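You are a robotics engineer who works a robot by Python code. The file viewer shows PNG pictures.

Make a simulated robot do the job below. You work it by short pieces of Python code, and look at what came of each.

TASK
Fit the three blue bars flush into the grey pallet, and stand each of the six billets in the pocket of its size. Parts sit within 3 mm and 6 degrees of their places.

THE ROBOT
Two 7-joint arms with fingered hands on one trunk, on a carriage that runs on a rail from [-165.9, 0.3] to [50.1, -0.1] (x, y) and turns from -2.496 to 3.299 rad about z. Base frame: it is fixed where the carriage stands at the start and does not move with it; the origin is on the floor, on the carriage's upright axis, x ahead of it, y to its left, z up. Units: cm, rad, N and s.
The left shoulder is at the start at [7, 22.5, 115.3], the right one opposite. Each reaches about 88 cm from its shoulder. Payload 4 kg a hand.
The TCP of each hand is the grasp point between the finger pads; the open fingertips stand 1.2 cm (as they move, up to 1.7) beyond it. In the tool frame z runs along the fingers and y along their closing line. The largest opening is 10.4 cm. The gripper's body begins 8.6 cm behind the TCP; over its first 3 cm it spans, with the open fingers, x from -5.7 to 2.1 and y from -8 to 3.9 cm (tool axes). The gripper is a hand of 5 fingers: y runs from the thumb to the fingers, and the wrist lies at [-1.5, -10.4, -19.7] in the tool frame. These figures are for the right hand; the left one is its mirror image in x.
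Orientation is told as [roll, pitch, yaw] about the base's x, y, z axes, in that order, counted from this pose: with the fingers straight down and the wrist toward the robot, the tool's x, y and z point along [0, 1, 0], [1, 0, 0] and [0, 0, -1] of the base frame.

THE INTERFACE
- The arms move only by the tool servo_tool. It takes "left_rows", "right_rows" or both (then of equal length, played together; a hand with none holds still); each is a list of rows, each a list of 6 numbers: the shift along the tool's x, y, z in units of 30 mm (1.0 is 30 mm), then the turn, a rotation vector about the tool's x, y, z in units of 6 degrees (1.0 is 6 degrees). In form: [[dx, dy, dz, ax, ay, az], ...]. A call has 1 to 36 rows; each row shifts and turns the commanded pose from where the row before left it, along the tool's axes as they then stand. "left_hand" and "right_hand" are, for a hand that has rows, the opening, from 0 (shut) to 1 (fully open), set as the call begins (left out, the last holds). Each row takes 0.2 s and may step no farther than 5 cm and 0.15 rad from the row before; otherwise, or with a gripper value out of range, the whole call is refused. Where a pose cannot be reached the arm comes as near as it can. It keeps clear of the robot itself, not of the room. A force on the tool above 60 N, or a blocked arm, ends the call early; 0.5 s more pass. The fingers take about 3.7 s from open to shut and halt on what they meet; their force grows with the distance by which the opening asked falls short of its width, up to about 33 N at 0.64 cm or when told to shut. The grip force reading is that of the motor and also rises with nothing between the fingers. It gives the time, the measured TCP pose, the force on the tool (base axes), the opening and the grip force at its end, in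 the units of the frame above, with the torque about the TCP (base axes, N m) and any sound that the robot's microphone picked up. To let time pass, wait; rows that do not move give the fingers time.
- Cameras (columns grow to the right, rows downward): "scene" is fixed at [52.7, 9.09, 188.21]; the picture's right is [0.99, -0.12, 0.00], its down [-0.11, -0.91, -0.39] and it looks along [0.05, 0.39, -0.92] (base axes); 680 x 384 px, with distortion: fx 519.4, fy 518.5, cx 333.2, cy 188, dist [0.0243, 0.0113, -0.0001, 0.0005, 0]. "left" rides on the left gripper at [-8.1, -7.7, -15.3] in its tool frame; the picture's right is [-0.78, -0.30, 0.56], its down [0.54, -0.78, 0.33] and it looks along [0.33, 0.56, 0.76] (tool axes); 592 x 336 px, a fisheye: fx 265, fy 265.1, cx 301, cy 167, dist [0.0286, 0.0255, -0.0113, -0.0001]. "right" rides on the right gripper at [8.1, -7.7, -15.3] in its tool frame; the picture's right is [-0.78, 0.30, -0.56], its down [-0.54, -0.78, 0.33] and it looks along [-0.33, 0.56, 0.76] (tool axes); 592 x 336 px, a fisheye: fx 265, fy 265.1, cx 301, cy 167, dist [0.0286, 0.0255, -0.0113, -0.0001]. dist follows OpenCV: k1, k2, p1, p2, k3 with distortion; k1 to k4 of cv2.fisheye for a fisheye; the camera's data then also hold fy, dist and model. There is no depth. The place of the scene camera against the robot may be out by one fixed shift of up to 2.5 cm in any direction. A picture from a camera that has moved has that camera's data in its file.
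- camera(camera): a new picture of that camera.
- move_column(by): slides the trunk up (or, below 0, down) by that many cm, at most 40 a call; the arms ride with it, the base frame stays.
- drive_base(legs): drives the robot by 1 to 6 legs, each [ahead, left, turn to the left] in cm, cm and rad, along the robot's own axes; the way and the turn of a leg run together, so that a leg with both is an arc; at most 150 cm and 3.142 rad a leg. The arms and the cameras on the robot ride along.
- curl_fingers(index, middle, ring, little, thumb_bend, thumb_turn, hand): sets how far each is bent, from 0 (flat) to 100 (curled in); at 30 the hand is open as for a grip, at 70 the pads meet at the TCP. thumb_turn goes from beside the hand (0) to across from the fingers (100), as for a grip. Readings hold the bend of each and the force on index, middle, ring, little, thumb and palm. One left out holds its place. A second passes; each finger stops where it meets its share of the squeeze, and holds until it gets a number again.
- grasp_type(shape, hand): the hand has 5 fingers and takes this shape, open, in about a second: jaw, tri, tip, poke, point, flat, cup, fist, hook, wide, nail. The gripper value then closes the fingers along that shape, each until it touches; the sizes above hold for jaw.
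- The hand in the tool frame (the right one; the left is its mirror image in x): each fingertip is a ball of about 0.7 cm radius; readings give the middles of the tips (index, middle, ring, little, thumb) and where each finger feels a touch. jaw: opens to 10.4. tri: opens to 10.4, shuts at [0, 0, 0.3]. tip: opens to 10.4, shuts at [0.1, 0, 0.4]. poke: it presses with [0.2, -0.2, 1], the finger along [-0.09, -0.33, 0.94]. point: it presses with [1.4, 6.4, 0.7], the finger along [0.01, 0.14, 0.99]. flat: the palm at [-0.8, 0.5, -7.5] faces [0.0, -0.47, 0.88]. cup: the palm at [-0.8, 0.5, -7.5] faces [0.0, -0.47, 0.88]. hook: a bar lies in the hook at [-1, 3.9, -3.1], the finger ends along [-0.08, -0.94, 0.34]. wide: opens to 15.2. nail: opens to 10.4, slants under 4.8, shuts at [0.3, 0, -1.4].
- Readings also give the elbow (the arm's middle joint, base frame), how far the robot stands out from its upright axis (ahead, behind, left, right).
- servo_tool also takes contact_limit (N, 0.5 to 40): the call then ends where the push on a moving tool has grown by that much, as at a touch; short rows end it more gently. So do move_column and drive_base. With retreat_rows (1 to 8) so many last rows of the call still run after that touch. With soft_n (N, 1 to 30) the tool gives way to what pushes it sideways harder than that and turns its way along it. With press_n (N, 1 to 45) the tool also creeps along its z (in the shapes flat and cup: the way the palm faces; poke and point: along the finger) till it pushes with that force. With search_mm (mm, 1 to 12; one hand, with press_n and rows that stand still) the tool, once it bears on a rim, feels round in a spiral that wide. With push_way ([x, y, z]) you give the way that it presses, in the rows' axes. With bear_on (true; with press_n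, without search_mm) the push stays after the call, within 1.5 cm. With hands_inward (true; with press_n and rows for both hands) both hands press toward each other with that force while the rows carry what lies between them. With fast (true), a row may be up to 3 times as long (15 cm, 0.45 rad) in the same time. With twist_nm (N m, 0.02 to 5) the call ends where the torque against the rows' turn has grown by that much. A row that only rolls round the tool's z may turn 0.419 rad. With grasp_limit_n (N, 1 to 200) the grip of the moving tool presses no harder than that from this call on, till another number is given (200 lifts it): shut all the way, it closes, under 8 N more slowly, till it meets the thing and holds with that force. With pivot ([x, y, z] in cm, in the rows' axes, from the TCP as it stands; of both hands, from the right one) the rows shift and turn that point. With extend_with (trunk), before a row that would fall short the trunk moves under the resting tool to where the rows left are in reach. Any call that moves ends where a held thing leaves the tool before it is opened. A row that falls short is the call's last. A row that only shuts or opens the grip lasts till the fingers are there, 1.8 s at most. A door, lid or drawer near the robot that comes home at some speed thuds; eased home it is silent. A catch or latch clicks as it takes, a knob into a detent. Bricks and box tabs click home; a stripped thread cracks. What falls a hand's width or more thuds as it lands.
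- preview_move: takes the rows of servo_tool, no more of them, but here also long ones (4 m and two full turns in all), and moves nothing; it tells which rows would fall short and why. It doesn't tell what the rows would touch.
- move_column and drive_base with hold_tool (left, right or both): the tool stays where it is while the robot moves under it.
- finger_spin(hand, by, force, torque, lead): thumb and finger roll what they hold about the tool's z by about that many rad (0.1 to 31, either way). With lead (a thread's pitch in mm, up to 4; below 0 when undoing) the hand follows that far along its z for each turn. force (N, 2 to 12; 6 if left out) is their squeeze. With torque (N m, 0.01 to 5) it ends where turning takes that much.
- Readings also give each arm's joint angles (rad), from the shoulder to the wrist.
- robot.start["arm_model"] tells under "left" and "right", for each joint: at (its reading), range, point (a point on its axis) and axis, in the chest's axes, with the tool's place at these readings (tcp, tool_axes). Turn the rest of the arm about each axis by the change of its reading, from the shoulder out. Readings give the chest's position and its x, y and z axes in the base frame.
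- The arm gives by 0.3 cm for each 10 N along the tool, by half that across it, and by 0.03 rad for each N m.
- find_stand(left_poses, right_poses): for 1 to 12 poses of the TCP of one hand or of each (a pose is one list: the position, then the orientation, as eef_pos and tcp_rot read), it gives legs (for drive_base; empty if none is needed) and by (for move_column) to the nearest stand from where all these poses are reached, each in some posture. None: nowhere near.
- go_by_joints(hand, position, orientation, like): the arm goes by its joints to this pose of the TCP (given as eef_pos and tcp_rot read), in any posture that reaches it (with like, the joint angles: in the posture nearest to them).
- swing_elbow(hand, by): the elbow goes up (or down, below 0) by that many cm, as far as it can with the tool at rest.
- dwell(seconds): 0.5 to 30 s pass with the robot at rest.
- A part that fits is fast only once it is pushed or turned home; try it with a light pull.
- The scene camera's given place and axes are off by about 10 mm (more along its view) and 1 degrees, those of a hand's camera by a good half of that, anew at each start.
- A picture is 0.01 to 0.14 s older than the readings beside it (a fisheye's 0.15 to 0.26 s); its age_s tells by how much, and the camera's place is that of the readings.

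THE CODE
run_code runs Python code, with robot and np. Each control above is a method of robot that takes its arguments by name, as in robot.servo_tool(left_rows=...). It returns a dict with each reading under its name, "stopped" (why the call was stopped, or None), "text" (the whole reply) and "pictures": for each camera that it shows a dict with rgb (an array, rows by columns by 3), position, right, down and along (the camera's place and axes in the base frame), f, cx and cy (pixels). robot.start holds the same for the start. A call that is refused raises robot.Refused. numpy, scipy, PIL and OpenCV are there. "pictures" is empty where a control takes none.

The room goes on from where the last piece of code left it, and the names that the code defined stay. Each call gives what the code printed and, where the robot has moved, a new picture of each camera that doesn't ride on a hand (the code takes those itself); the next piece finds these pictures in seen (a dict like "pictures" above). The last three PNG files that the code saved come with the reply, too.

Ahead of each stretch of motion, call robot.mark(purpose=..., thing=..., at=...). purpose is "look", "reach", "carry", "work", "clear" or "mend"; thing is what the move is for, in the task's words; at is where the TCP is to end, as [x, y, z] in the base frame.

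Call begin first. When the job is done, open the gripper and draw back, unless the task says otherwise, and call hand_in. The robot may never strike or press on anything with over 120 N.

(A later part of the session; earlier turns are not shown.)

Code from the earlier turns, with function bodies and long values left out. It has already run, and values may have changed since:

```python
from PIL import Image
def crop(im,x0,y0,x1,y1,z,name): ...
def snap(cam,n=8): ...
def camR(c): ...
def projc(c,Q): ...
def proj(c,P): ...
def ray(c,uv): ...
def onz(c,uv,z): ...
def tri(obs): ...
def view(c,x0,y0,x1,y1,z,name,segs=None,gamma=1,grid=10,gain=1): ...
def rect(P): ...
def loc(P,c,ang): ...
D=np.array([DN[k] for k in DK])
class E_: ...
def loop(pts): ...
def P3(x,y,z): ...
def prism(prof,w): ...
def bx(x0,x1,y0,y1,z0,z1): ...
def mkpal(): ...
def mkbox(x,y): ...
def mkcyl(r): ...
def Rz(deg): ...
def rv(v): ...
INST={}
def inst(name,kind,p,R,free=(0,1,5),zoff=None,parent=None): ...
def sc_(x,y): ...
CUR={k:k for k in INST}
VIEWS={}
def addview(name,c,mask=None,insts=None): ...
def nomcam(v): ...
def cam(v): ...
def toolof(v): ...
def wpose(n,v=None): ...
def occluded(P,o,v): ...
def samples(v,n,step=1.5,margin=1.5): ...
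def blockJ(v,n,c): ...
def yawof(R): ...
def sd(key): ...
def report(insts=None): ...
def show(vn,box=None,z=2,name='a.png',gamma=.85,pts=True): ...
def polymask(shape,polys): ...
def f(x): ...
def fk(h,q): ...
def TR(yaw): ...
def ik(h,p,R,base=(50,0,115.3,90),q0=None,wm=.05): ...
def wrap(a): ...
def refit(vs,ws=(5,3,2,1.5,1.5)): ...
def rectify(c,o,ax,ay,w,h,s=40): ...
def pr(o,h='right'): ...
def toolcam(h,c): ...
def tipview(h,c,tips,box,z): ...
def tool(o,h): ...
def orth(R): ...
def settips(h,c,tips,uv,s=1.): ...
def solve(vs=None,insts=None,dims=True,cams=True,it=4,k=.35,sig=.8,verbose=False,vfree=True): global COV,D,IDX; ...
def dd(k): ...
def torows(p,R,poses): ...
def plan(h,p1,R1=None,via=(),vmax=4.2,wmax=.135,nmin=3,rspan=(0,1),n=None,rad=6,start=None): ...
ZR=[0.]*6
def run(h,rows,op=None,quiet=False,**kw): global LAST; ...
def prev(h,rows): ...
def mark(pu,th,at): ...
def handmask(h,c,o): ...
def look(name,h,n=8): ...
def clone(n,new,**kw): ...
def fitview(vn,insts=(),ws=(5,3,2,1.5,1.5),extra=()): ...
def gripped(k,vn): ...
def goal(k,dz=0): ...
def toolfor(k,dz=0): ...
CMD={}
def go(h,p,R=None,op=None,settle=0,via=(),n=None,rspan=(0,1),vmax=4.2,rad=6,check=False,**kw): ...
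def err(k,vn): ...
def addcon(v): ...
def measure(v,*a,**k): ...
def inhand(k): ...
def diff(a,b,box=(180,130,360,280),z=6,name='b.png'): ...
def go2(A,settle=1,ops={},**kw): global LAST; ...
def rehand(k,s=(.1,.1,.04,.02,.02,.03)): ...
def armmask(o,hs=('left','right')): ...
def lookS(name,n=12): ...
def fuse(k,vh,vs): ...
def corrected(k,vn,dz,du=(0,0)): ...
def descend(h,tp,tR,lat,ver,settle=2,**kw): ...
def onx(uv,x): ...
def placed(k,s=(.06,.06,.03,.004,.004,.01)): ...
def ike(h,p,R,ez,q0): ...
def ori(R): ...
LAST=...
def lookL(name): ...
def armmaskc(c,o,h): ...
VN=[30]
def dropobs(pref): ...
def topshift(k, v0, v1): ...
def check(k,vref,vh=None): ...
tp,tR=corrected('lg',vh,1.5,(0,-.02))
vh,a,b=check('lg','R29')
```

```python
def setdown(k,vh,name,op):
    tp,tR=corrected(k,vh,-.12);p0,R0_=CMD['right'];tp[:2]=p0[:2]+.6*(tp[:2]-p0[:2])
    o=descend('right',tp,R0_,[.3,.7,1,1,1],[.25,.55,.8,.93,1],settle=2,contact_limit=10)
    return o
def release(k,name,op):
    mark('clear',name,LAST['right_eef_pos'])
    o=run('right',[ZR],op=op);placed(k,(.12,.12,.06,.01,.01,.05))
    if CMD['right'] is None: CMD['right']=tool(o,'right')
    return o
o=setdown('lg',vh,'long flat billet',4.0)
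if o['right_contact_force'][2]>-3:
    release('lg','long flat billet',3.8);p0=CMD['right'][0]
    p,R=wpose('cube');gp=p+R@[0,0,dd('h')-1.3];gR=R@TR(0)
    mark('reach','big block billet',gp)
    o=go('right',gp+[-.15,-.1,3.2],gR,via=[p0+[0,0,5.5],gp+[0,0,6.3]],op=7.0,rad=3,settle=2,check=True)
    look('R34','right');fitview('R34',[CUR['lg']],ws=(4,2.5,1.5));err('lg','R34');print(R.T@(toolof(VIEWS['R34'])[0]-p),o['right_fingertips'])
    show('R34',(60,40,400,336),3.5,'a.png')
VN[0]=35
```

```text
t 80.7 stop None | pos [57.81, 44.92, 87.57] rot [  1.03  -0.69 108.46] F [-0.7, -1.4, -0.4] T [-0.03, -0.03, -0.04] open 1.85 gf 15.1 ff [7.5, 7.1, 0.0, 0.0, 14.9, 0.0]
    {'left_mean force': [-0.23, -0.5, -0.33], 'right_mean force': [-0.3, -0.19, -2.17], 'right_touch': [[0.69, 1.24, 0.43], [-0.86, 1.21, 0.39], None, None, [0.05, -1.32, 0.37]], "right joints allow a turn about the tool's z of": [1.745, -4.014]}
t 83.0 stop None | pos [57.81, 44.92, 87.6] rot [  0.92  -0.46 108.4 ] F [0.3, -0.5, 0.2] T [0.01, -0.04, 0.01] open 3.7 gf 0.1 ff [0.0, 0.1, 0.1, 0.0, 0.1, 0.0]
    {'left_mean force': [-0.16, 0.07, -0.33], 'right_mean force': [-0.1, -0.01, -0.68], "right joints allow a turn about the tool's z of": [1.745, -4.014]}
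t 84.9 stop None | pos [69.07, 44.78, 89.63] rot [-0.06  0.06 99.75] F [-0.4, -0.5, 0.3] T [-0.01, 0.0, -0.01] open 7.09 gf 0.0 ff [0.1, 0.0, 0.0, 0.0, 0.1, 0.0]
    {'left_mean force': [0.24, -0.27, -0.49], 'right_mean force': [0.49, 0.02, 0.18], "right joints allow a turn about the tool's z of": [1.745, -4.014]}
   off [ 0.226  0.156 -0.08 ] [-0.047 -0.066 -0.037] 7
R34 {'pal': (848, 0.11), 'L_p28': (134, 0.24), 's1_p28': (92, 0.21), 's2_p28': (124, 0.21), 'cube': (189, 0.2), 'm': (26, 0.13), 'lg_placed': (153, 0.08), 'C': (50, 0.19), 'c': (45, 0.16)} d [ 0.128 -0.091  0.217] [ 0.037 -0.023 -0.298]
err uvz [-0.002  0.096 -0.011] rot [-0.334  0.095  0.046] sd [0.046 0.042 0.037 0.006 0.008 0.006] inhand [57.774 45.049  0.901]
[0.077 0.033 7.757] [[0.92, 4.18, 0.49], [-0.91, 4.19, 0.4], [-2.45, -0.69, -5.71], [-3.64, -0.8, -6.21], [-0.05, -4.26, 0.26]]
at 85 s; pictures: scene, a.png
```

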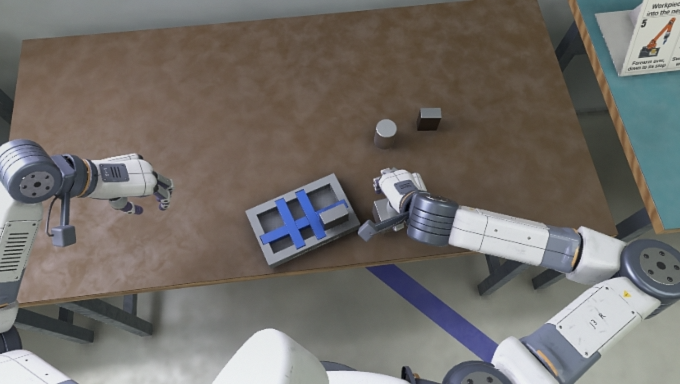

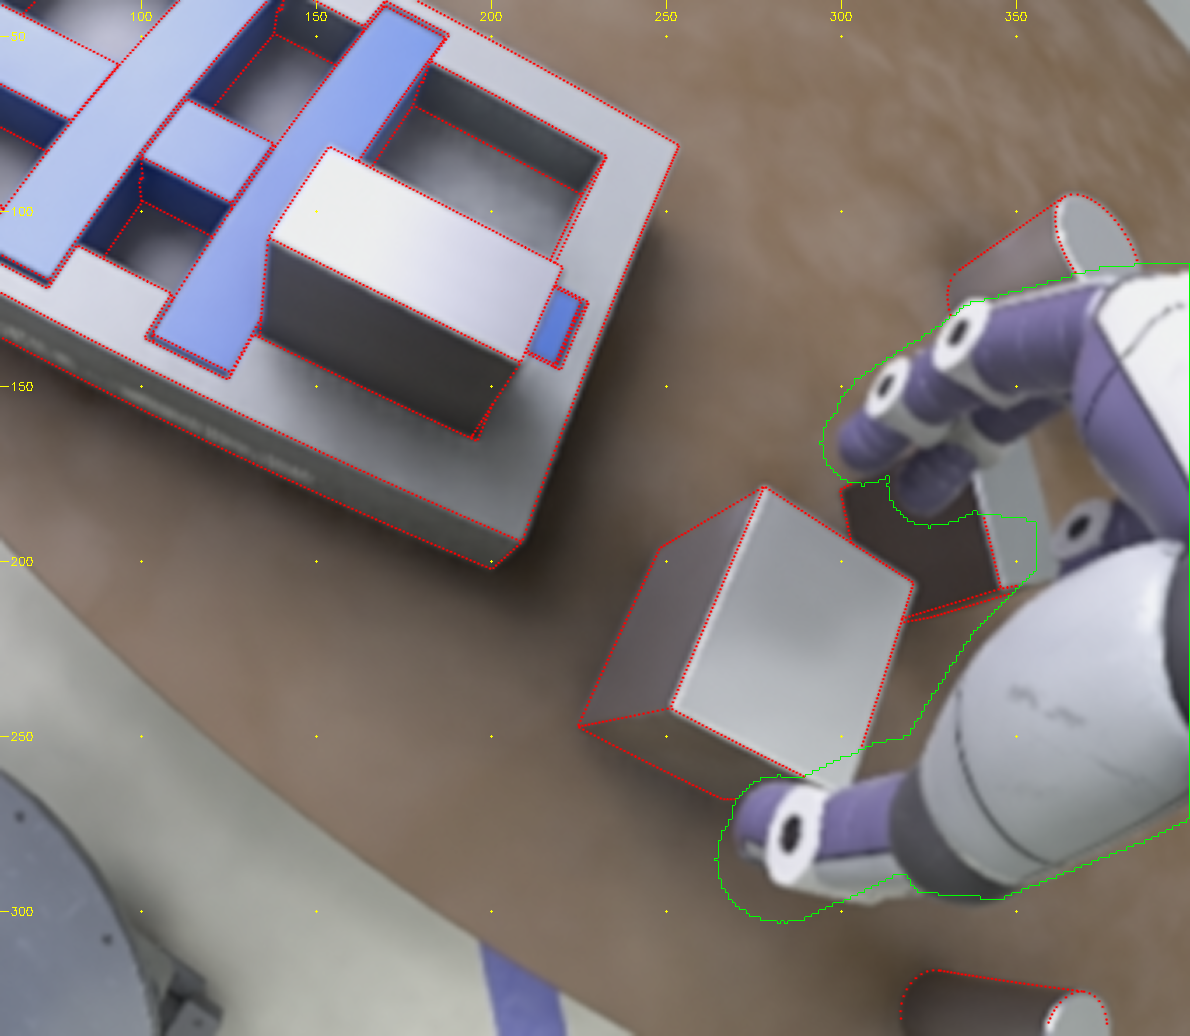

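```python
def grab(k,vh,name,gl,yaw,force,gRw=None):
    p,R=wpose(CUR[k]);cp,cR=toolof(VIEWS[vh]);p0,R0_=CMD['right']
    gp=p+R@gl+(p0-cp);gR=(R@TR(yaw) if gRw is None else gRw)@cR.T@R0_
    mark('reach',name,gp)
    o=descend('right',gp,gR,[.5,1,1,1],[.15,.5,.85,1],settle=0)
    if o['stopped'] or max(o['right_finger forces'])>1: raise RuntimeError('touch on the way down')
    o=run('right',[ZR],op=0,grasp_limit_n=force)
    v0='R%d'%VN[0];v1='R%d'%(VN[0]+1);VN[0]+=2
    look(v0,'right');gripped(k,v0)
    mark('carry',name,goal(k,4.5)[0])
    o=go('right',gp+[0,0,1.5],n=2,settle=2)
    rehand(k,(.3,.4,.05,.08,.05,.05));look(v1,'right');fitview(v1,[CUR[k]],ws=(4,3,2,1.5,1.5));inhand(k)
    a=show(v1,(200,130,360,290),5,None,gamma=.7);b=view(np.clip(128+2*(VIEWS[v1]['c']['rgb']-VIEWS[v0]['c']['rgb']),0,255),200,130,360,290,5,None,grid=0)
    Image.fromarray(np.hstack([a,b])).save('a.png')
    return v1
for v in VIEWS.values(): v['insts']=[n for n in v['insts'] if INST[n]['parent'] in(None,v['c']['name']) or 'tools' in v]
for n in('lg_h51','lg_h53','lg_h55'): dropobs(n)
solve(it=3);report(['pal','cube','m','c','f','C'])
vref=grab('cube','R34','big block billet',np.array([0,0,dd('h')-1.3]),0,22)
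```

```text
zt=81.976(0.042) Hp=2.932(0.007) Hi=2.029(0.009) Lo=10.265(0.008) Wo=6.438(0.005) Li=8.488(0.007) Wi=4.668(0.004) nd=1.198(0.003) nw=1.057(0.003) u1=-2.833(0.004) u2=1.821(0.005) v1=-1.001(0.005) hn=1.014(0.011) bw=0.991(0.001) bh=1.948(0.007) th=0.949(0.013) Ll=9.517(0.011) Ls=5.684(0.010) Bl=8.391(0.031) Bs=4.567(0.017) lw=1.041(0.005) lh=0.975(0.011) a=2.221(0.004) b=1.225(0.004) c=2.715(0.004) h=5.831(0.008) ra=2.252(0.008) rb=1.175(0.005)
scene [0.605 0.344 1.161] [-0.089 -0.034 -0.331] [0.117 0.108 0.082 0.001 0.001 0.001]
left [ 0.029 -0.076 -0.304] [ 0.355 -0.275  0.089] [0.029 0.028 0.042 0.001 0.001 0.001]
right [-0.194 -0.174  0.398] [-0.424  0.15  -0.072] [0.027 0.024 0.037 0.001 0.001 0.001]
pal [51.387 46.316  0.   ] 18.44 [0.016 0.015 0.001]
cube [68.99 44.69  0.  ] 99.73 [0.021 0.02  0.002]
m [72.344 51.852  0.   ] -44.48 [0.024 0.023 0.003]
c [80.949 40.536  0.   ] 0.0 [0.028 0.027]
f [81.932 66.361  0.   ] -5.55 [0.033 0.033 0.005]
C [71.566 63.694  0.   ] 0.0 [0.028 0.028]
t 86.1 stop None | pos [69.18, 44.62, 86.36] rot [-0.06  0.06 99.81] F [0.9, -0.1, -0.1] T [0.0, -0.01, 0.01] open 7.09 gf 0.0 ff [0.1, 0.0, 0.1, 0.1, 0.0, 0.1]
    {"right joints allow a turn about the tool's z of": [1.745, -4.014]}
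t 87.8 stop None | pos [69.2, 44.65, 86.36] rot [-0.06  0.06 99.75] F [-0.6, 0.7, 0.0] T [-0.01, 0.01, 0.0] open 4.55 gf 22.2 ff [10.0, 11.6, 0.0, 0.0, 20.5, 0.1]
    {'left_mean force': [0.06, -0.06, -0.05], 'right_mean force': [0.05, 0.47, -0.01], 'right_touch': [[0.96, 2.69, 0.33], [-0.88, 2.76, 0.36], None, None, [0.08, -2.77, 0.21]], "right joints allow a turn about the tool's z of": [1.745, -4.014]}
R35 {'pal': (708, 0.14), 'L_p28': (148, 0.11), 's1_p28': (92, 0.17), 's2_p28': (135, 0.26), 'cube_gR35': (145, 0.12), 'lg_placed': (183, 0.18), 'C': (72, 0.18), 'c': (41, 0.38)} d [-0.158  0.097 -0.028] [ 0.031 -0.128  0.049]
moved by [-0.009 -0.029  0.   ] -0.15303617050651042
in hand [-0.011  0.001  4.436] [179.953   0.165  90.059]
t 88.9 stop None | pos [69.18, 44.73, 88.02] rot [-0.06  0.06 99.81] F [-0.2, -0.5, -3.8] T [0.02, -0.02, -0.03] open 4.52 gf 22.1 ff [10.3, 10.8, 0.0, 0.0, 21.0, 0.0]
    {'left_mean force': [-0.22, -0.07, -0.29], 'right_mean force': [-0.23, -0.14, -3.72], 'right_touch': [[0.9, 2.64, 0.41], [-0.99, 2.71, 0.4], None, None, [0.02, -2.81, 0.36]], "right joints allow a turn about the tool's z of": [1.745, -4.014]}
   off [0.285 0.172 0.035] [-0.213 -0.127  0.1  ] 2
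R36 {'pal': (791, 0.12), 'L_p28': (133, 0.13), 's1_p28': (94, 0.14), 's2_p28': (131, 0.25), 'cube_h60': (149, 0.06), 'lg_placed': (166, 0.09), 'C': (57, 0.26), 'c': (39, 0.44)} d [-0.044  0.005  0.013] [-0.075 -0.007  0.041]
inhand [ 0.086 -0.067  4.43 ] d [ 0.097 -0.067 -0.006] drot [-0.043  0.829 -0.422] [0.034 0.041 0.036 0.006 0.005 0.005]
at 89 s; pictures: scene, a.png
```

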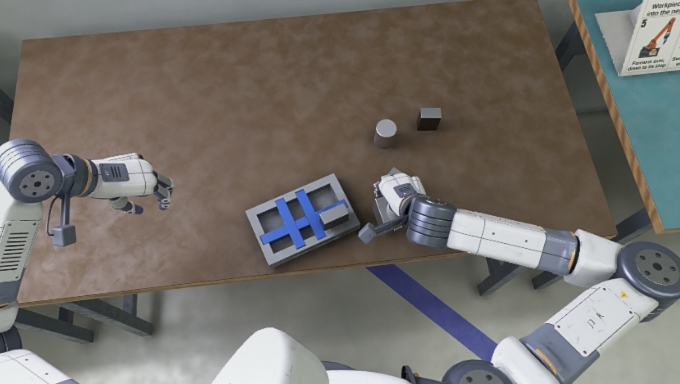

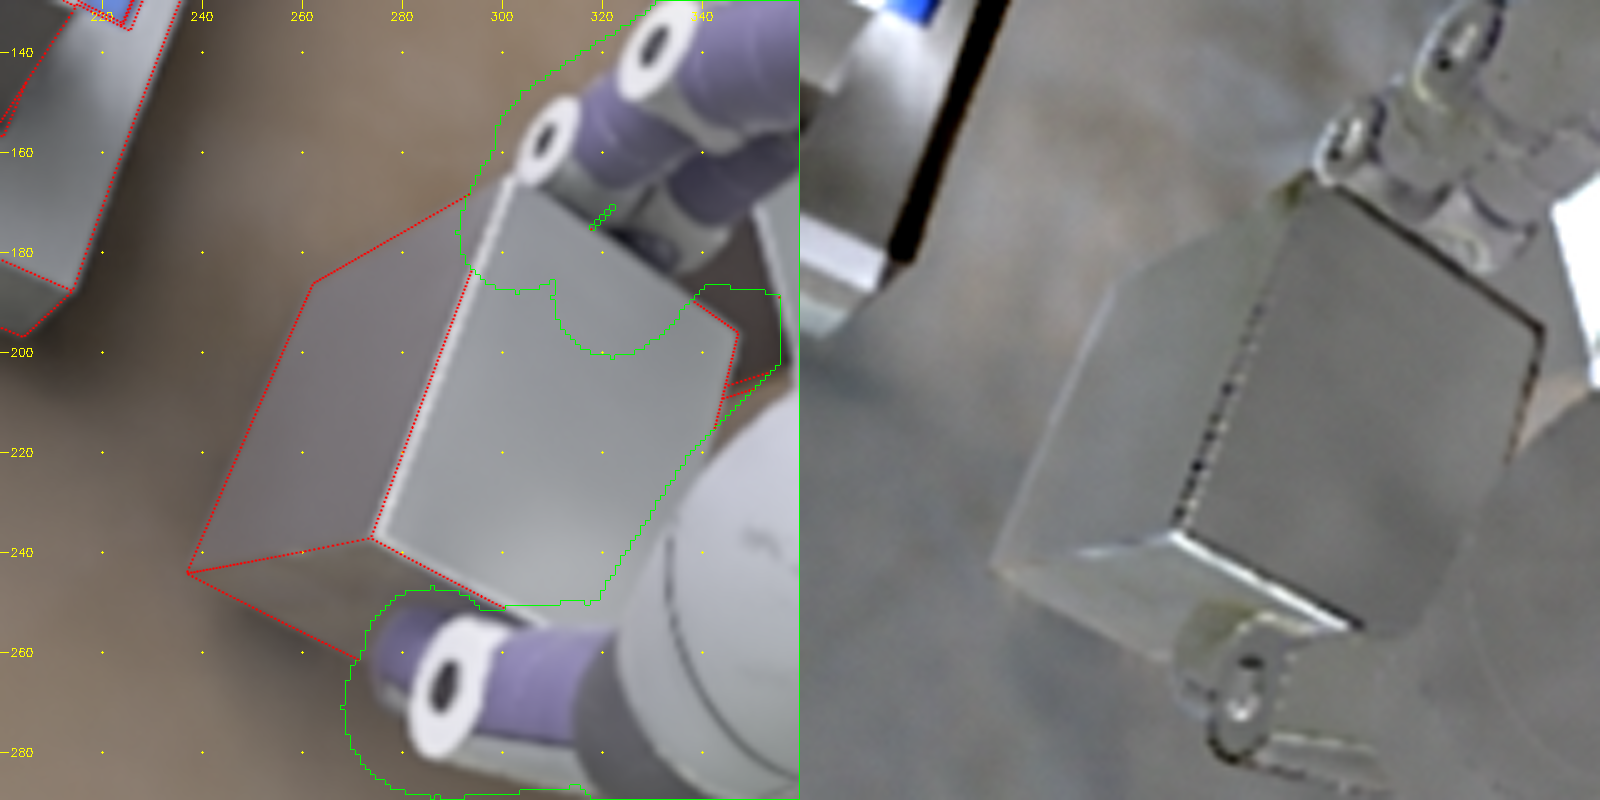

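```python
def carry(k,vref,z=95.2,rspan=(.2,.8),off=(-.1,-.1,0),dz=2.55,**kw):
    tp,tR=toolfor(k,dz);tp=tp+off;p0=CMD['right'][0]
    o=go('right',tp,tR,via=[[p0[0],p0[1],z],[tp[0],tp[1],z]],vmax=3.6,rad=3,rspan=rspan,settle=2,check=True,**kw)
    return check(k,vref)
vh,a,b=carry('cube',vref)
```

```text
t 93.2 stop None | pos [56.08, 50.34, 89.79] rot [  -0.63    0.29 -162.26] F [0.0, 0.2, -4.4] T [-0.01, -0.01, 0.01] open 4.51 gf 21.4 ff [10.0, 11.2, 0.0, 0.0, 21.2, 0.1]
    {'left_mean force': [0.13, 0.36, 0.13], 'right_mean force': [-0.13, 0.36, -3.83], 'right_touch': [[0.93, 2.73, 0.37], [-0.9, 2.79, 0.42], None, None, [-0.02, -2.81, 0.29]], "right joints allow a turn about the tool's z of": [3.491, -2.269]}
   off [ 0.256  0.129 -0.07 ] [-0.121 -0.124 -0.341] 19
R37 {'pal': (579, 0.11), 'L_p28': (115, 0.19), 's1_p28': (37, 0.54), 's2_p28': (113, 0.11), 'lg_placed': (157, 0.75)} d [-0.07   0.127 -0.165] [-0.019 -0.08   0.01 ]
L37 {'pal': (288, 0.08), 'L_p28': (50, 0.11), 's1_p28': (85, 0.12), 's2_p28': (101, 0.1), 'm': (38, 0.14), 'lg_placed': (41, 0.53), 'C': (11, 0.65)} d [ 0.064  0.074 -0.014] [-0.047  0.046  0.012]
edge shifts px {2: 0.36, 5: -0.42, 6: 1.47, 7: -0.37, 10: -0.17, 11: -0.77}
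err uvz [ 0.177 -0.001  2.45 ] rot [-0.271 -0.073 -0.31 ] sd None inhand [ 0.086 -0.067  4.43 ]
at 93 s; pictures: scene, a.png
```

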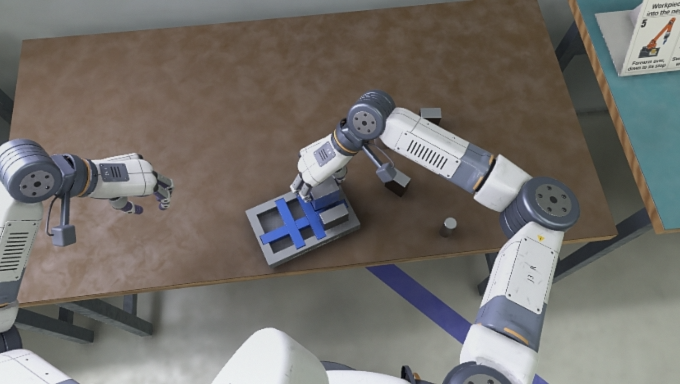

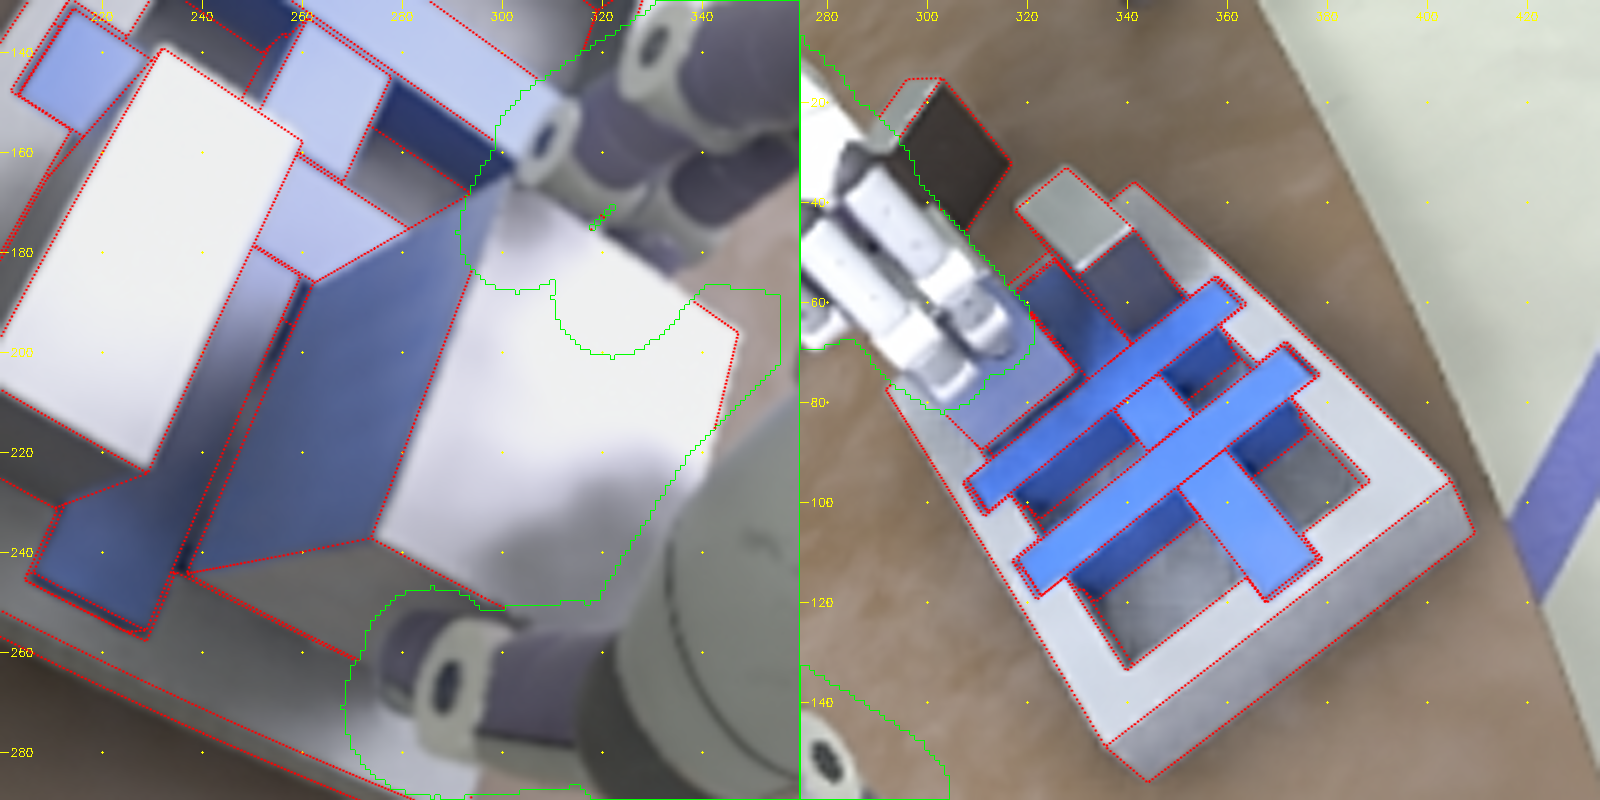

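```python
def enter(k,vh,vref,du=(0,0)):
    tp,tR=corrected(k,vh,1.5,du)
    o=descend('right',tp,tR,[.6,1,1,1],[.05,.2,.55,1],settle=2,contact_limit=3.5)
    return (o,)+check(k,vref)
o,vh,a,b=enter('cube',vh,vref,(-.03,0))
```

```text
t 94.6 stop None | pos [55.89, 50.41, 88.77] rot [  -1.03    0.57 -161.69] F [0.4, -0.1, -3.9] T [-0.02, -0.02, -0.01] open 4.51 gf 21.7 ff [10.0, 10.9, 0.1, 0.0, 20.9, 0.0]
    {'left_mean force': [0.12, -0.28, -0.02], 'right_mean force': [-0.24, 0.31, -4.13], 'right_touch': [[0.84, 2.66, 0.4], [-0.94, 2.71, 0.46], None, None, [0.04, -2.81, 0.3]], "right joints allow a turn about the tool's z of": [3.491, -2.269]}
R38 {'pal': (595, 0.12), 'L_p28': (107, 0.19), 's1_p28': (37, 0.52), 's2_p28': (115, 0.1), 'lg_placed': (187, 0.79)} d [-0.063  0.082 -0.075] [ 0.018 -0.094  0.015]
L38 {'pal': (291, 0.08), 'L_p28': (54, 0.17), 's1_p28': (103, 0.11), 's2_p28': (101, 0.1), 'm': (40, 0.12), 'lg_placed': (41, 0.56), 'C': (8, 0.49)} d [ 0.054  0.088 -0.01 ] [-0.043  0.045  0.029]
edge shifts px {2: 0.35, 5: -0.4, 6: 1.44, 7: -0.33, 10: -0.17, 11: -0.74}
err uvz [0.018 0.037 1.484] rot [ 0.206 -0.347  0.138] sd None inhand [ 0.086 -0.067  4.43 ]
at 95 s; pictures: scene, a.png
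```

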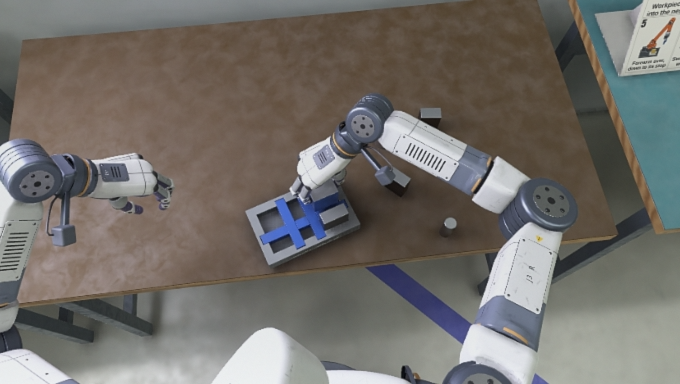

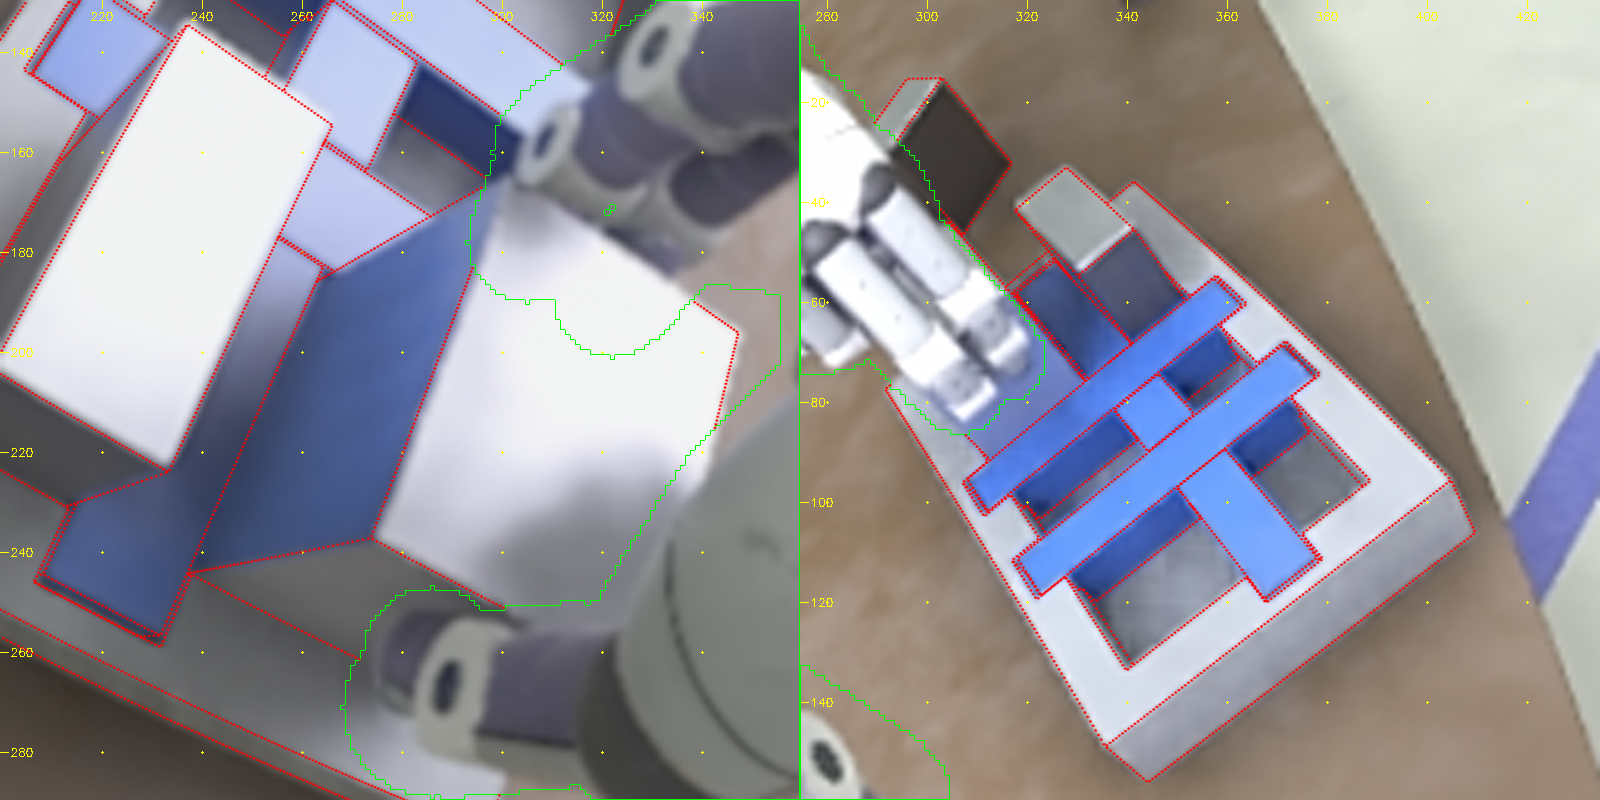

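```python
def approach(k,name,gR,op,lastk,off=(-.15,-.12,0),z=93.3):
    p0=CMD['right'][0];p,R=wpose(CUR[k]);gp=p+[0,0,dd('h')-1.3]+off
    mark('reach',name,gp)
    o=go('right',gp+[0,0,3.2],gR,via=[[p0[0],p0[1],z],[gp[0],gp[1],z-.5]],op=op,rad=3,settle=2,rspan=(.15,.9),check=True)
    vh='R%d'%VN[0];VN[0]+=1
    look(vh,'right');fitview(vh,[CUR[x] for x in lastk],ws=(4,2.5,1.5));cp,cR=toolof(VIEWS[vh]);print('billet in tool',cR.T@(p-cp),o['right_fingertips'])
    show(vh,(60,0,420,336),3,'b.png');return vh
o=setdown('cube',vh,'big block billet',0)
if o['right_contact_force'][2]>-2.5:
    release('cube','big block billet',6.6)
    vh=approach('m','flat billet',wpose('m')[1]@TR(180),None,['cube','lg']);err('cube',vh);err('lg',vh)
```

```text
t 96.2 stop None | pos [55.8, 50.33, 87.36] rot [  -1.15    0.46 -161.63] F [0.5, 0.5, 1.8] T [0.01, 0.0, 0.04] open 4.51 gf 22.3 ff [10.0, 11.1, 0.0, 0.1, 21.6, 0.0]
    {'left_mean force': [-0.46, -0.21, -0.11], 'right_mean force': [1.2, -0.47, 1.56], 'right_touch': [[0.78, 2.68, 0.36], [-1.0, 2.57, 0.4], None, None, [-0.01, -2.81, 0.31]], "right joints allow a turn about the tool's z of": [3.491, -2.269]}
t 98.4 stop None | pos [55.81, 50.34, 87.39] rot [  -1.15    0.46 -161.63] F [0.3, -0.2, -0.4] T [0.0, 0.0, 0.0] open 6.8 gf 0.0 ff [0.0, 0.0, 0.0, 0.0, 0.0, 0.0]
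    {'left_mean force': [0.04, 0.08, 0.03], 'right_mean force': [-0.11, -0.06, -0.32], "right joints allow a turn about the tool's z of": [3.491, -2.269]}
t 101.5 stop None | pos [72.5, 51.8, 89.65] rot [ -0.17  -0.11 135.56] F [0.4, -0.6, 0.6] T [0.01, -0.02, -0.04] open 6.75 gf 0.1 ff [0.0, 0.0, 0.1, 0.0, 0.0, 0.0]
    {'left_mean force': [-0.43, -0.2, 0.28], 'right_mean force': [-0.11, 0.26, -0.22], "right joints allow a turn about the tool's z of": [2.793, -2.967]}
   off [ 0.306  0.068 -0.057] [ 0.203 -0.039  0.045] 13
R39 {'pal': (474, 0.12), 'L_p28': (26, 0.12), 's1_p28': (23, 0.48), 's2_p28': (95, 0.15), 'cube_placed': (162, 0.07), 'm': (187, 0.15), 'f': (19, 0.16), 'lg_placed': (137, 0.07), 'C': (9, 0.26)} d [ 0.068  0.006 -0.006] [-0.075 -0.026 -0.041]
billet in tool [-0.028  0.078  7.66 ] [[0.75, 3.98, 0.43], [-0.89, 4.02, 0.41], [-2.46, -0.7, -5.56], [-3.73, -0.79, -6.24], [-0.01, -4.08, 0.31]]
err uvz [-0.137  0.105  0.073] rot [ 0.385 -0.08  -0.452] sd [0.051 0.035 0.038 0.004 0.005 0.006] inhand [55.847 50.368  0.977]
err uvz [-0.05   0.074  0.03 ] rot [-0.251 -0.012  0.217] sd [0.06  0.032 0.044 0.005 0.006 0.006] inhand [57.729 44.999  0.934]
at 102 s; pictures: scene, b.png
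```

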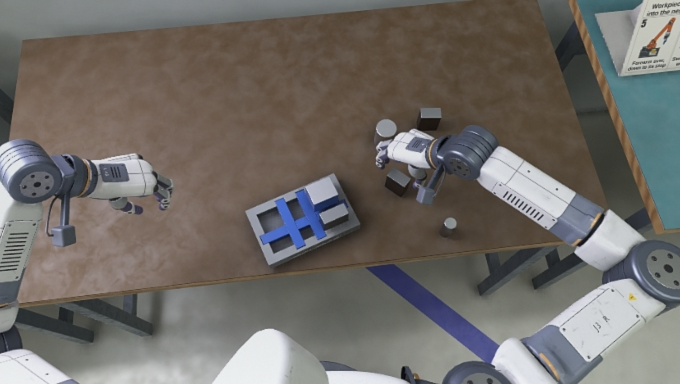

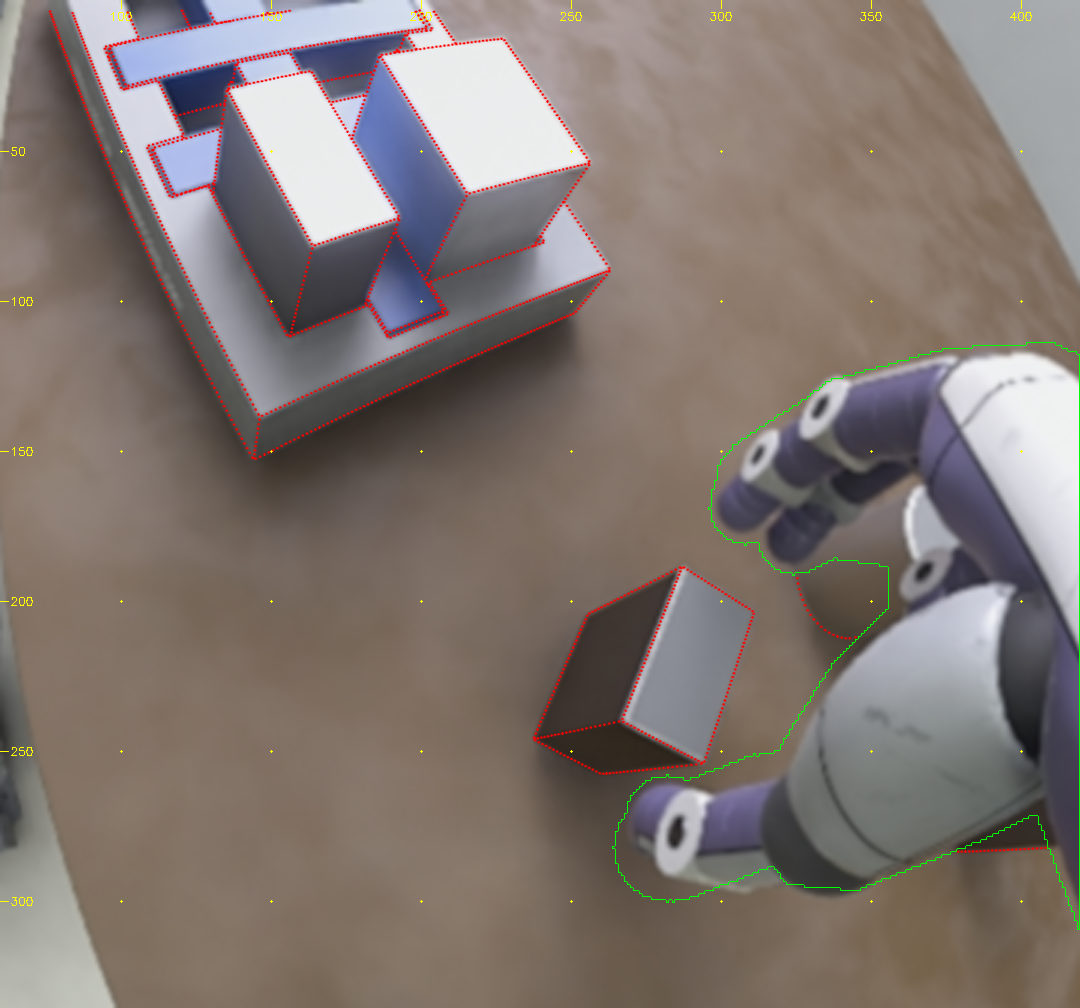

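```python
def lower(k,vh,name,tgt,op=None):
    p,R=wpose(CUR[k]);cp,cR=toolof(VIEWS[vh]);p0,R0_=CMD['right']
    gp=p-cR@np.array(tgt)+(p0-cp);mark('reach',name,gp)
    o=descend('right',gp,R0_,[.5,1,1,1],[.2,.55,.88,1],settle=1,op=op)
    if o['stopped'] or max(o['right_finger forces'])>1: raise RuntimeError('touch on the way down')
    vh='R%d'%VN[0];VN[0]+=1;look(vh,'right');fitview(vh,[],ws=(3,1.5,1.5));cp,cR=toolof(VIEWS[vh]);x=cR.T@(p-cp);print('billet in tool',x);return x
def shut(k,name,force):
    o=run('right',[ZR],op=0,grasp_limit_n=force);print(o['right_fingertips'])
    v0='R%d'%VN[0];v1='R%d'%(VN[0]+1);VN[0]+=2
    look(v0,'right');gripped(k,v0)
    mark('carry',name,goal(k,4.5)[0])
    o=go('right',CMD['right'][0]+[0,0,1.5],n=2,settle=2)
    rehand(k,(.3,.4,.05,.08,.05,.05));look(v1,'right');fitview(v1,[CUR[k]],ws=(4,3,2,1.5,1.5));inhand(k)
    a=show(v1,(200,130,360,290),5,None,gamma=.7);b=view(np.clip(128+2*(VIEWS[v1]['c']['rgb']-VIEWS[v0]['c']['rgb']),0,255),200,130,360,290,5,None,grid=0)
    Image.fromarray(np.hstack([a,b])).save('a.png')
    return v1
x=lower('m',vh,'flat billet',[-.03,0,4.5],op=5.6)
if abs(x[0]+.03)<.1: vref=shut('m','flat billet',14)
```

```text
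t 102.7 stop None | pos [72.3, 52.01, 86.52] rot [ -0.17  -0.11 135.56] F [0.3, 0.6, -0.9] T [-0.02, 0.04, 0.04] open 5.56 gf 0.0 ff [0.1, 0.0, 0.1, 0.0, 0.0, 0.0]
    {"right joints allow a turn about the tool's z of": [2.793, -2.967]}
R40 {'pal': (438, 0.18), 'L_p28': (6, 0.1), 's1_p28': (21, 0.43), 's2_p28': (20, 0.26), 'cube_placed': (131, 0.09), 'm': (153, 0.22), 'f': (13, 0.24), 'lg_placed': (130, 0.11), 'C': (8, 0.15)} d [-0.019 -0.046 -0.159] [-0.     0.017 -0.02 ]
billet in tool [-0.006 -0.106  4.61 ]
t 104.3 stop None | pos [72.49, 51.94, 86.52] rot [ -0.17  -0.11 135.68] F [0.6, -0.5, 1.4] T [0.05, 0.02, 0.01] open 3.75 gf 13.8 ff [7.3, 6.2, 0.0, 0.0, 14.1, 0.0]
    {'left_mean force': [0.02, 0.18, -0.16], 'right_mean force': [0.04, -0.16, 0.27], 'right_touch': [[0.91, 2.12, 0.43], [-0.85, 2.18, 0.32], None, None, [-0.01, -2.44, 0.26]], "right joints allow a turn about the tool's z of": [2.793, -2.967]}
[[0.92, 2.57, 0.45], [-0.84, 2.65, 0.38], [-2.49, -0.72, -6.11], [-3.6, -0.78, -6.76], [0.02, -2.89, 0.33]]
R41 {'pal': (434, 0.19), 'L_p28': (7, 0.28), 's1_p28': (21, 0.45), 's2_p28': (18, 0.31), 'cube_placed': (128, 0.09), 'm_gR41': (137, 0.18), 'f': (12, 0.31), 'lg_placed': (125, 0.09), 'C': (6, 0.07)} d [-0.06   0.008 -0.06 ] [-0.05   0.032 -0.016]
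moved by [ 0.023 -0.041  0.   ] 0.3126365866834959
in hand [ 0.012 -0.102  4.493] [179.965   0.036 -90.249]
t 105.2 stop None | pos [72.39, 51.99, 88.03] rot [ -0.17  -0.11 135.56] F [-0.5, -0.2, -5.9] T [0.05, 0.01, 0.0] open 3.75 gf 14.0 ff [7.2, 6.3, 0.1, 0.0, 13.5, 0.0]
    {'left_mean force': [-0.09, -0.45, 0.36], 'right_mean force': [0.09, -0.02, -5.22], 'right_touch': [[0.94, 2.1, 0.33], [-0.81, 2.08, 0.43], None, None, [-0.01, -2.4, 0.34]], "right joints allow a turn about the tool's z of": [2.793, -2.967]}
   off [ 0.256  0.204 -0.016] [ 0.203 -0.039  0.045] 2
R42 {'pal': (445, 0.16), 'L_p28': (14, 0.13), 's1_p28': (21, 0.49), 's2_p28': (30, 0.08), 'cube_placed': (150, 0.08), 'm_h64': (133, 0.1), 'f': (16, 0.1), 'lg_placed': (149, 0.11)} d [-0.146  0.018  0.151] [-0.017 -0.044 -0.069]
inhand [ 0.04  -0.195  4.499] d [ 0.028 -0.093  0.006] drot [0.676 0.184 0.391] [0.025 0.037 0.047 0.005 0.004 0.008]
at 105 s; pictures: scene, a.png
```

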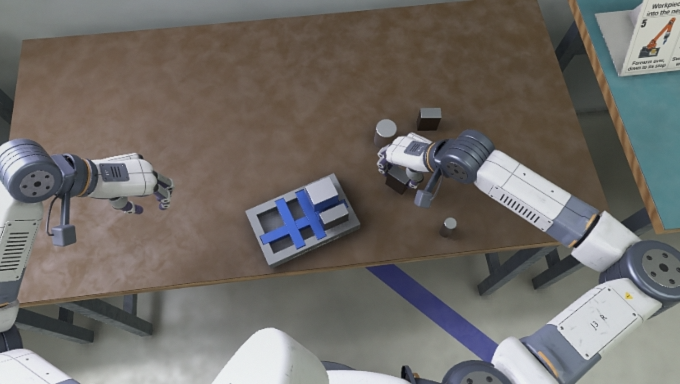

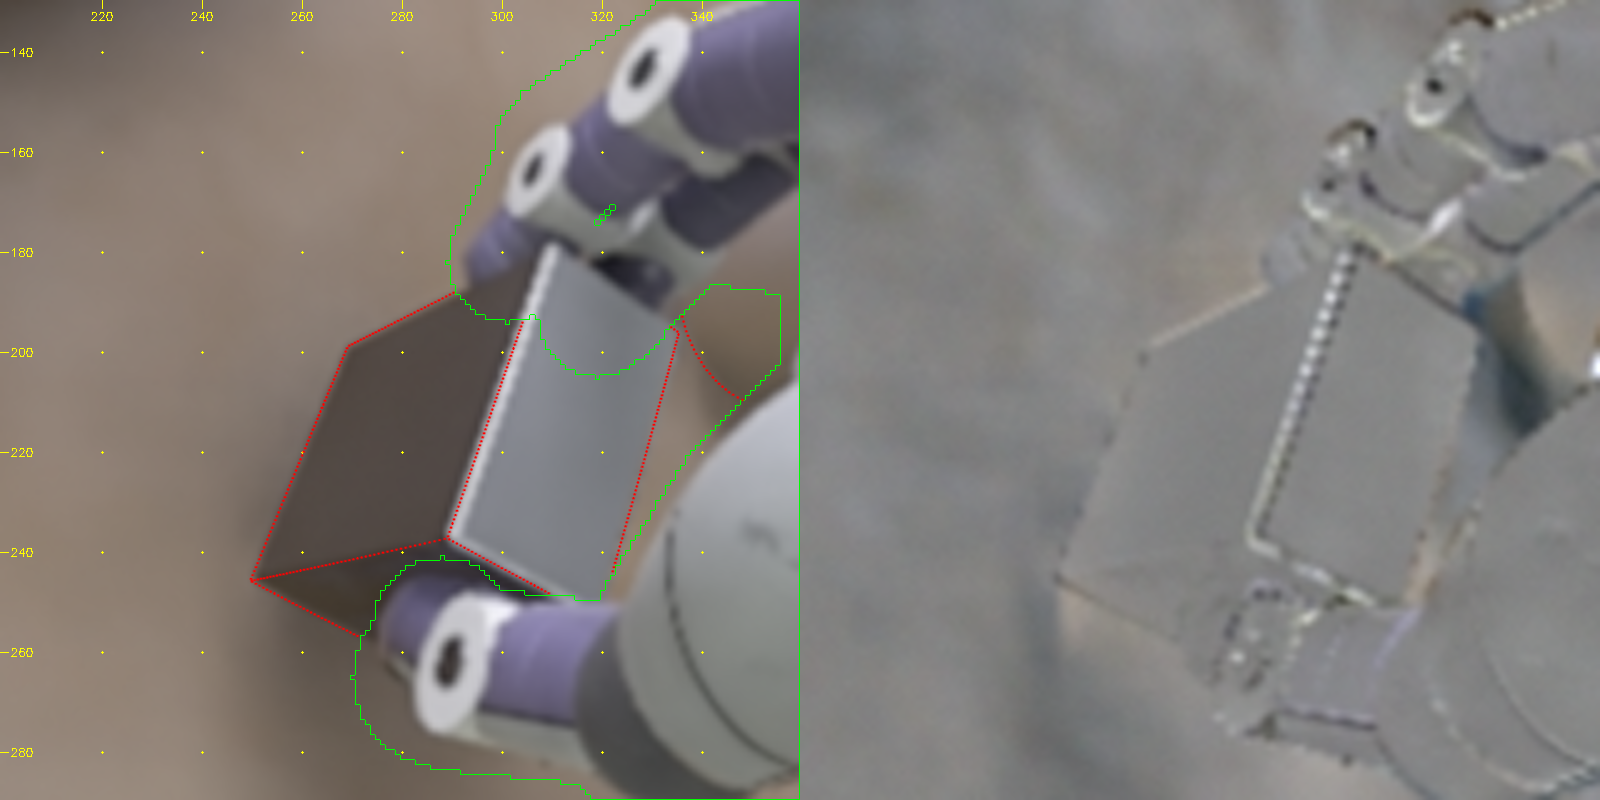

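```python
for k in('L','s1','s2'):
    I=clone(CUR[k],k+'_p43');g,S=goal(k);I['prior']=(g-[0,0,dd('zt')+.03],S,[.06,.06,.03,.005,.005,.01])
vh,a,b=carry('m',vref,z=95.4,off=(-.15,-.12,0))
fitview(vh,[CUR[k] for k in('L','s1','s2','lg','cube')],ws=(1.5,1.5))
for k in('L','s1','s2','m'): err(k,vh)
```

```text
t 108.1 stop None | pos [50.15, 48.65, 89.82] rot [ -0.57  -0.74 108.69] F [-0.1, 0.0, -4.2] T [0.0, 0.04, -0.01] open 3.73 gf 13.7 ff [7.4, 6.1, 0.0, 0.0, 13.4, 0.1]
    {'left_mean force': [0.38, -0.1, 0.07], 'right_mean force': [0.26, 0.11, -5.01], 'right_touch': [[0.84, 2.08, 0.39], [-0.92, 2.08, 0.38], None, None, [0.02, -2.37, 0.27]], "right joints allow a turn about the tool's z of": [1.745, -4.014]}
   off [ 0.153  0.266 -0.111] [ 0.144 -0.323  0.1  ] 12
R43 {'pal': (448, 0.06), 'L_p43': (156, 0.1), 's1_p43': (75, 0.67), 's2_p43': (186, 0.12), 'cube_placed': (14, 0.87), 'lg_placed': (60, 0.8)} d [ 0.002  0.042 -0.049] [-0.108 -0.024 -0.068]
L43 {'pal': (263, 0.08), 'L_p43': (46, 0.16), 's1_p43': (47, 0.27), 's2_p43': (88, 0.14), 'f': (22, 0.11), 'lg_placed': (23, 0.43), 'C': (10, 0.15)} d [ 0.058  0.075 -0.032] [-0.047  0.043  0.007]
edge shifts px {1: -0.15, 2: 0.4, 6: 0.66, 10: 0.06, 11: -0.55}
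err uvz [0.029 0.02  2.483] rot [-0.171 -0.314  0.007] sd None inhand [ 0.04  -0.195  4.499]
R43 {'pal': (451, 0.05), 'L_p43': (143, 0.08), 's1_p43': (77, 0.14), 's2_p43': (185, 0.11), 'cube_placed': (12, 0.09), 'lg_placed': (69, 0.14)} d [-0.007  0.082 -0.046] [-0.046 -0.009  0.032]
err uvz [-0.005  0.015 -0.032] rot [-0.018 -0.017 -0.094] sd [0.048 0.024 0.029 0.005 0.005 0.003] inhand [51.695 45.379  0.952]
err uvz [-0.021 -0.027 -0.033] rot [ 0.029 -0.039 -0.179] sd [0.031 0.031 0.029 0.005 0.005 0.007] inhand [53.103 46.86   0.951]
err uvz [-0.036 -0.007 -0.03 ] rot [ 0.003 -0.097  0.087] sd [0.021 0.051 0.029 0.005 0.005 0.002] inhand [48.668 45.402  0.954]
err uvz [0.029 0.013 2.465] rot [-0.083 -0.25  -0.038] sd None inhand [ 0.04  -0.195  4.499]
at 108 s; pictures: scene, a.png
```

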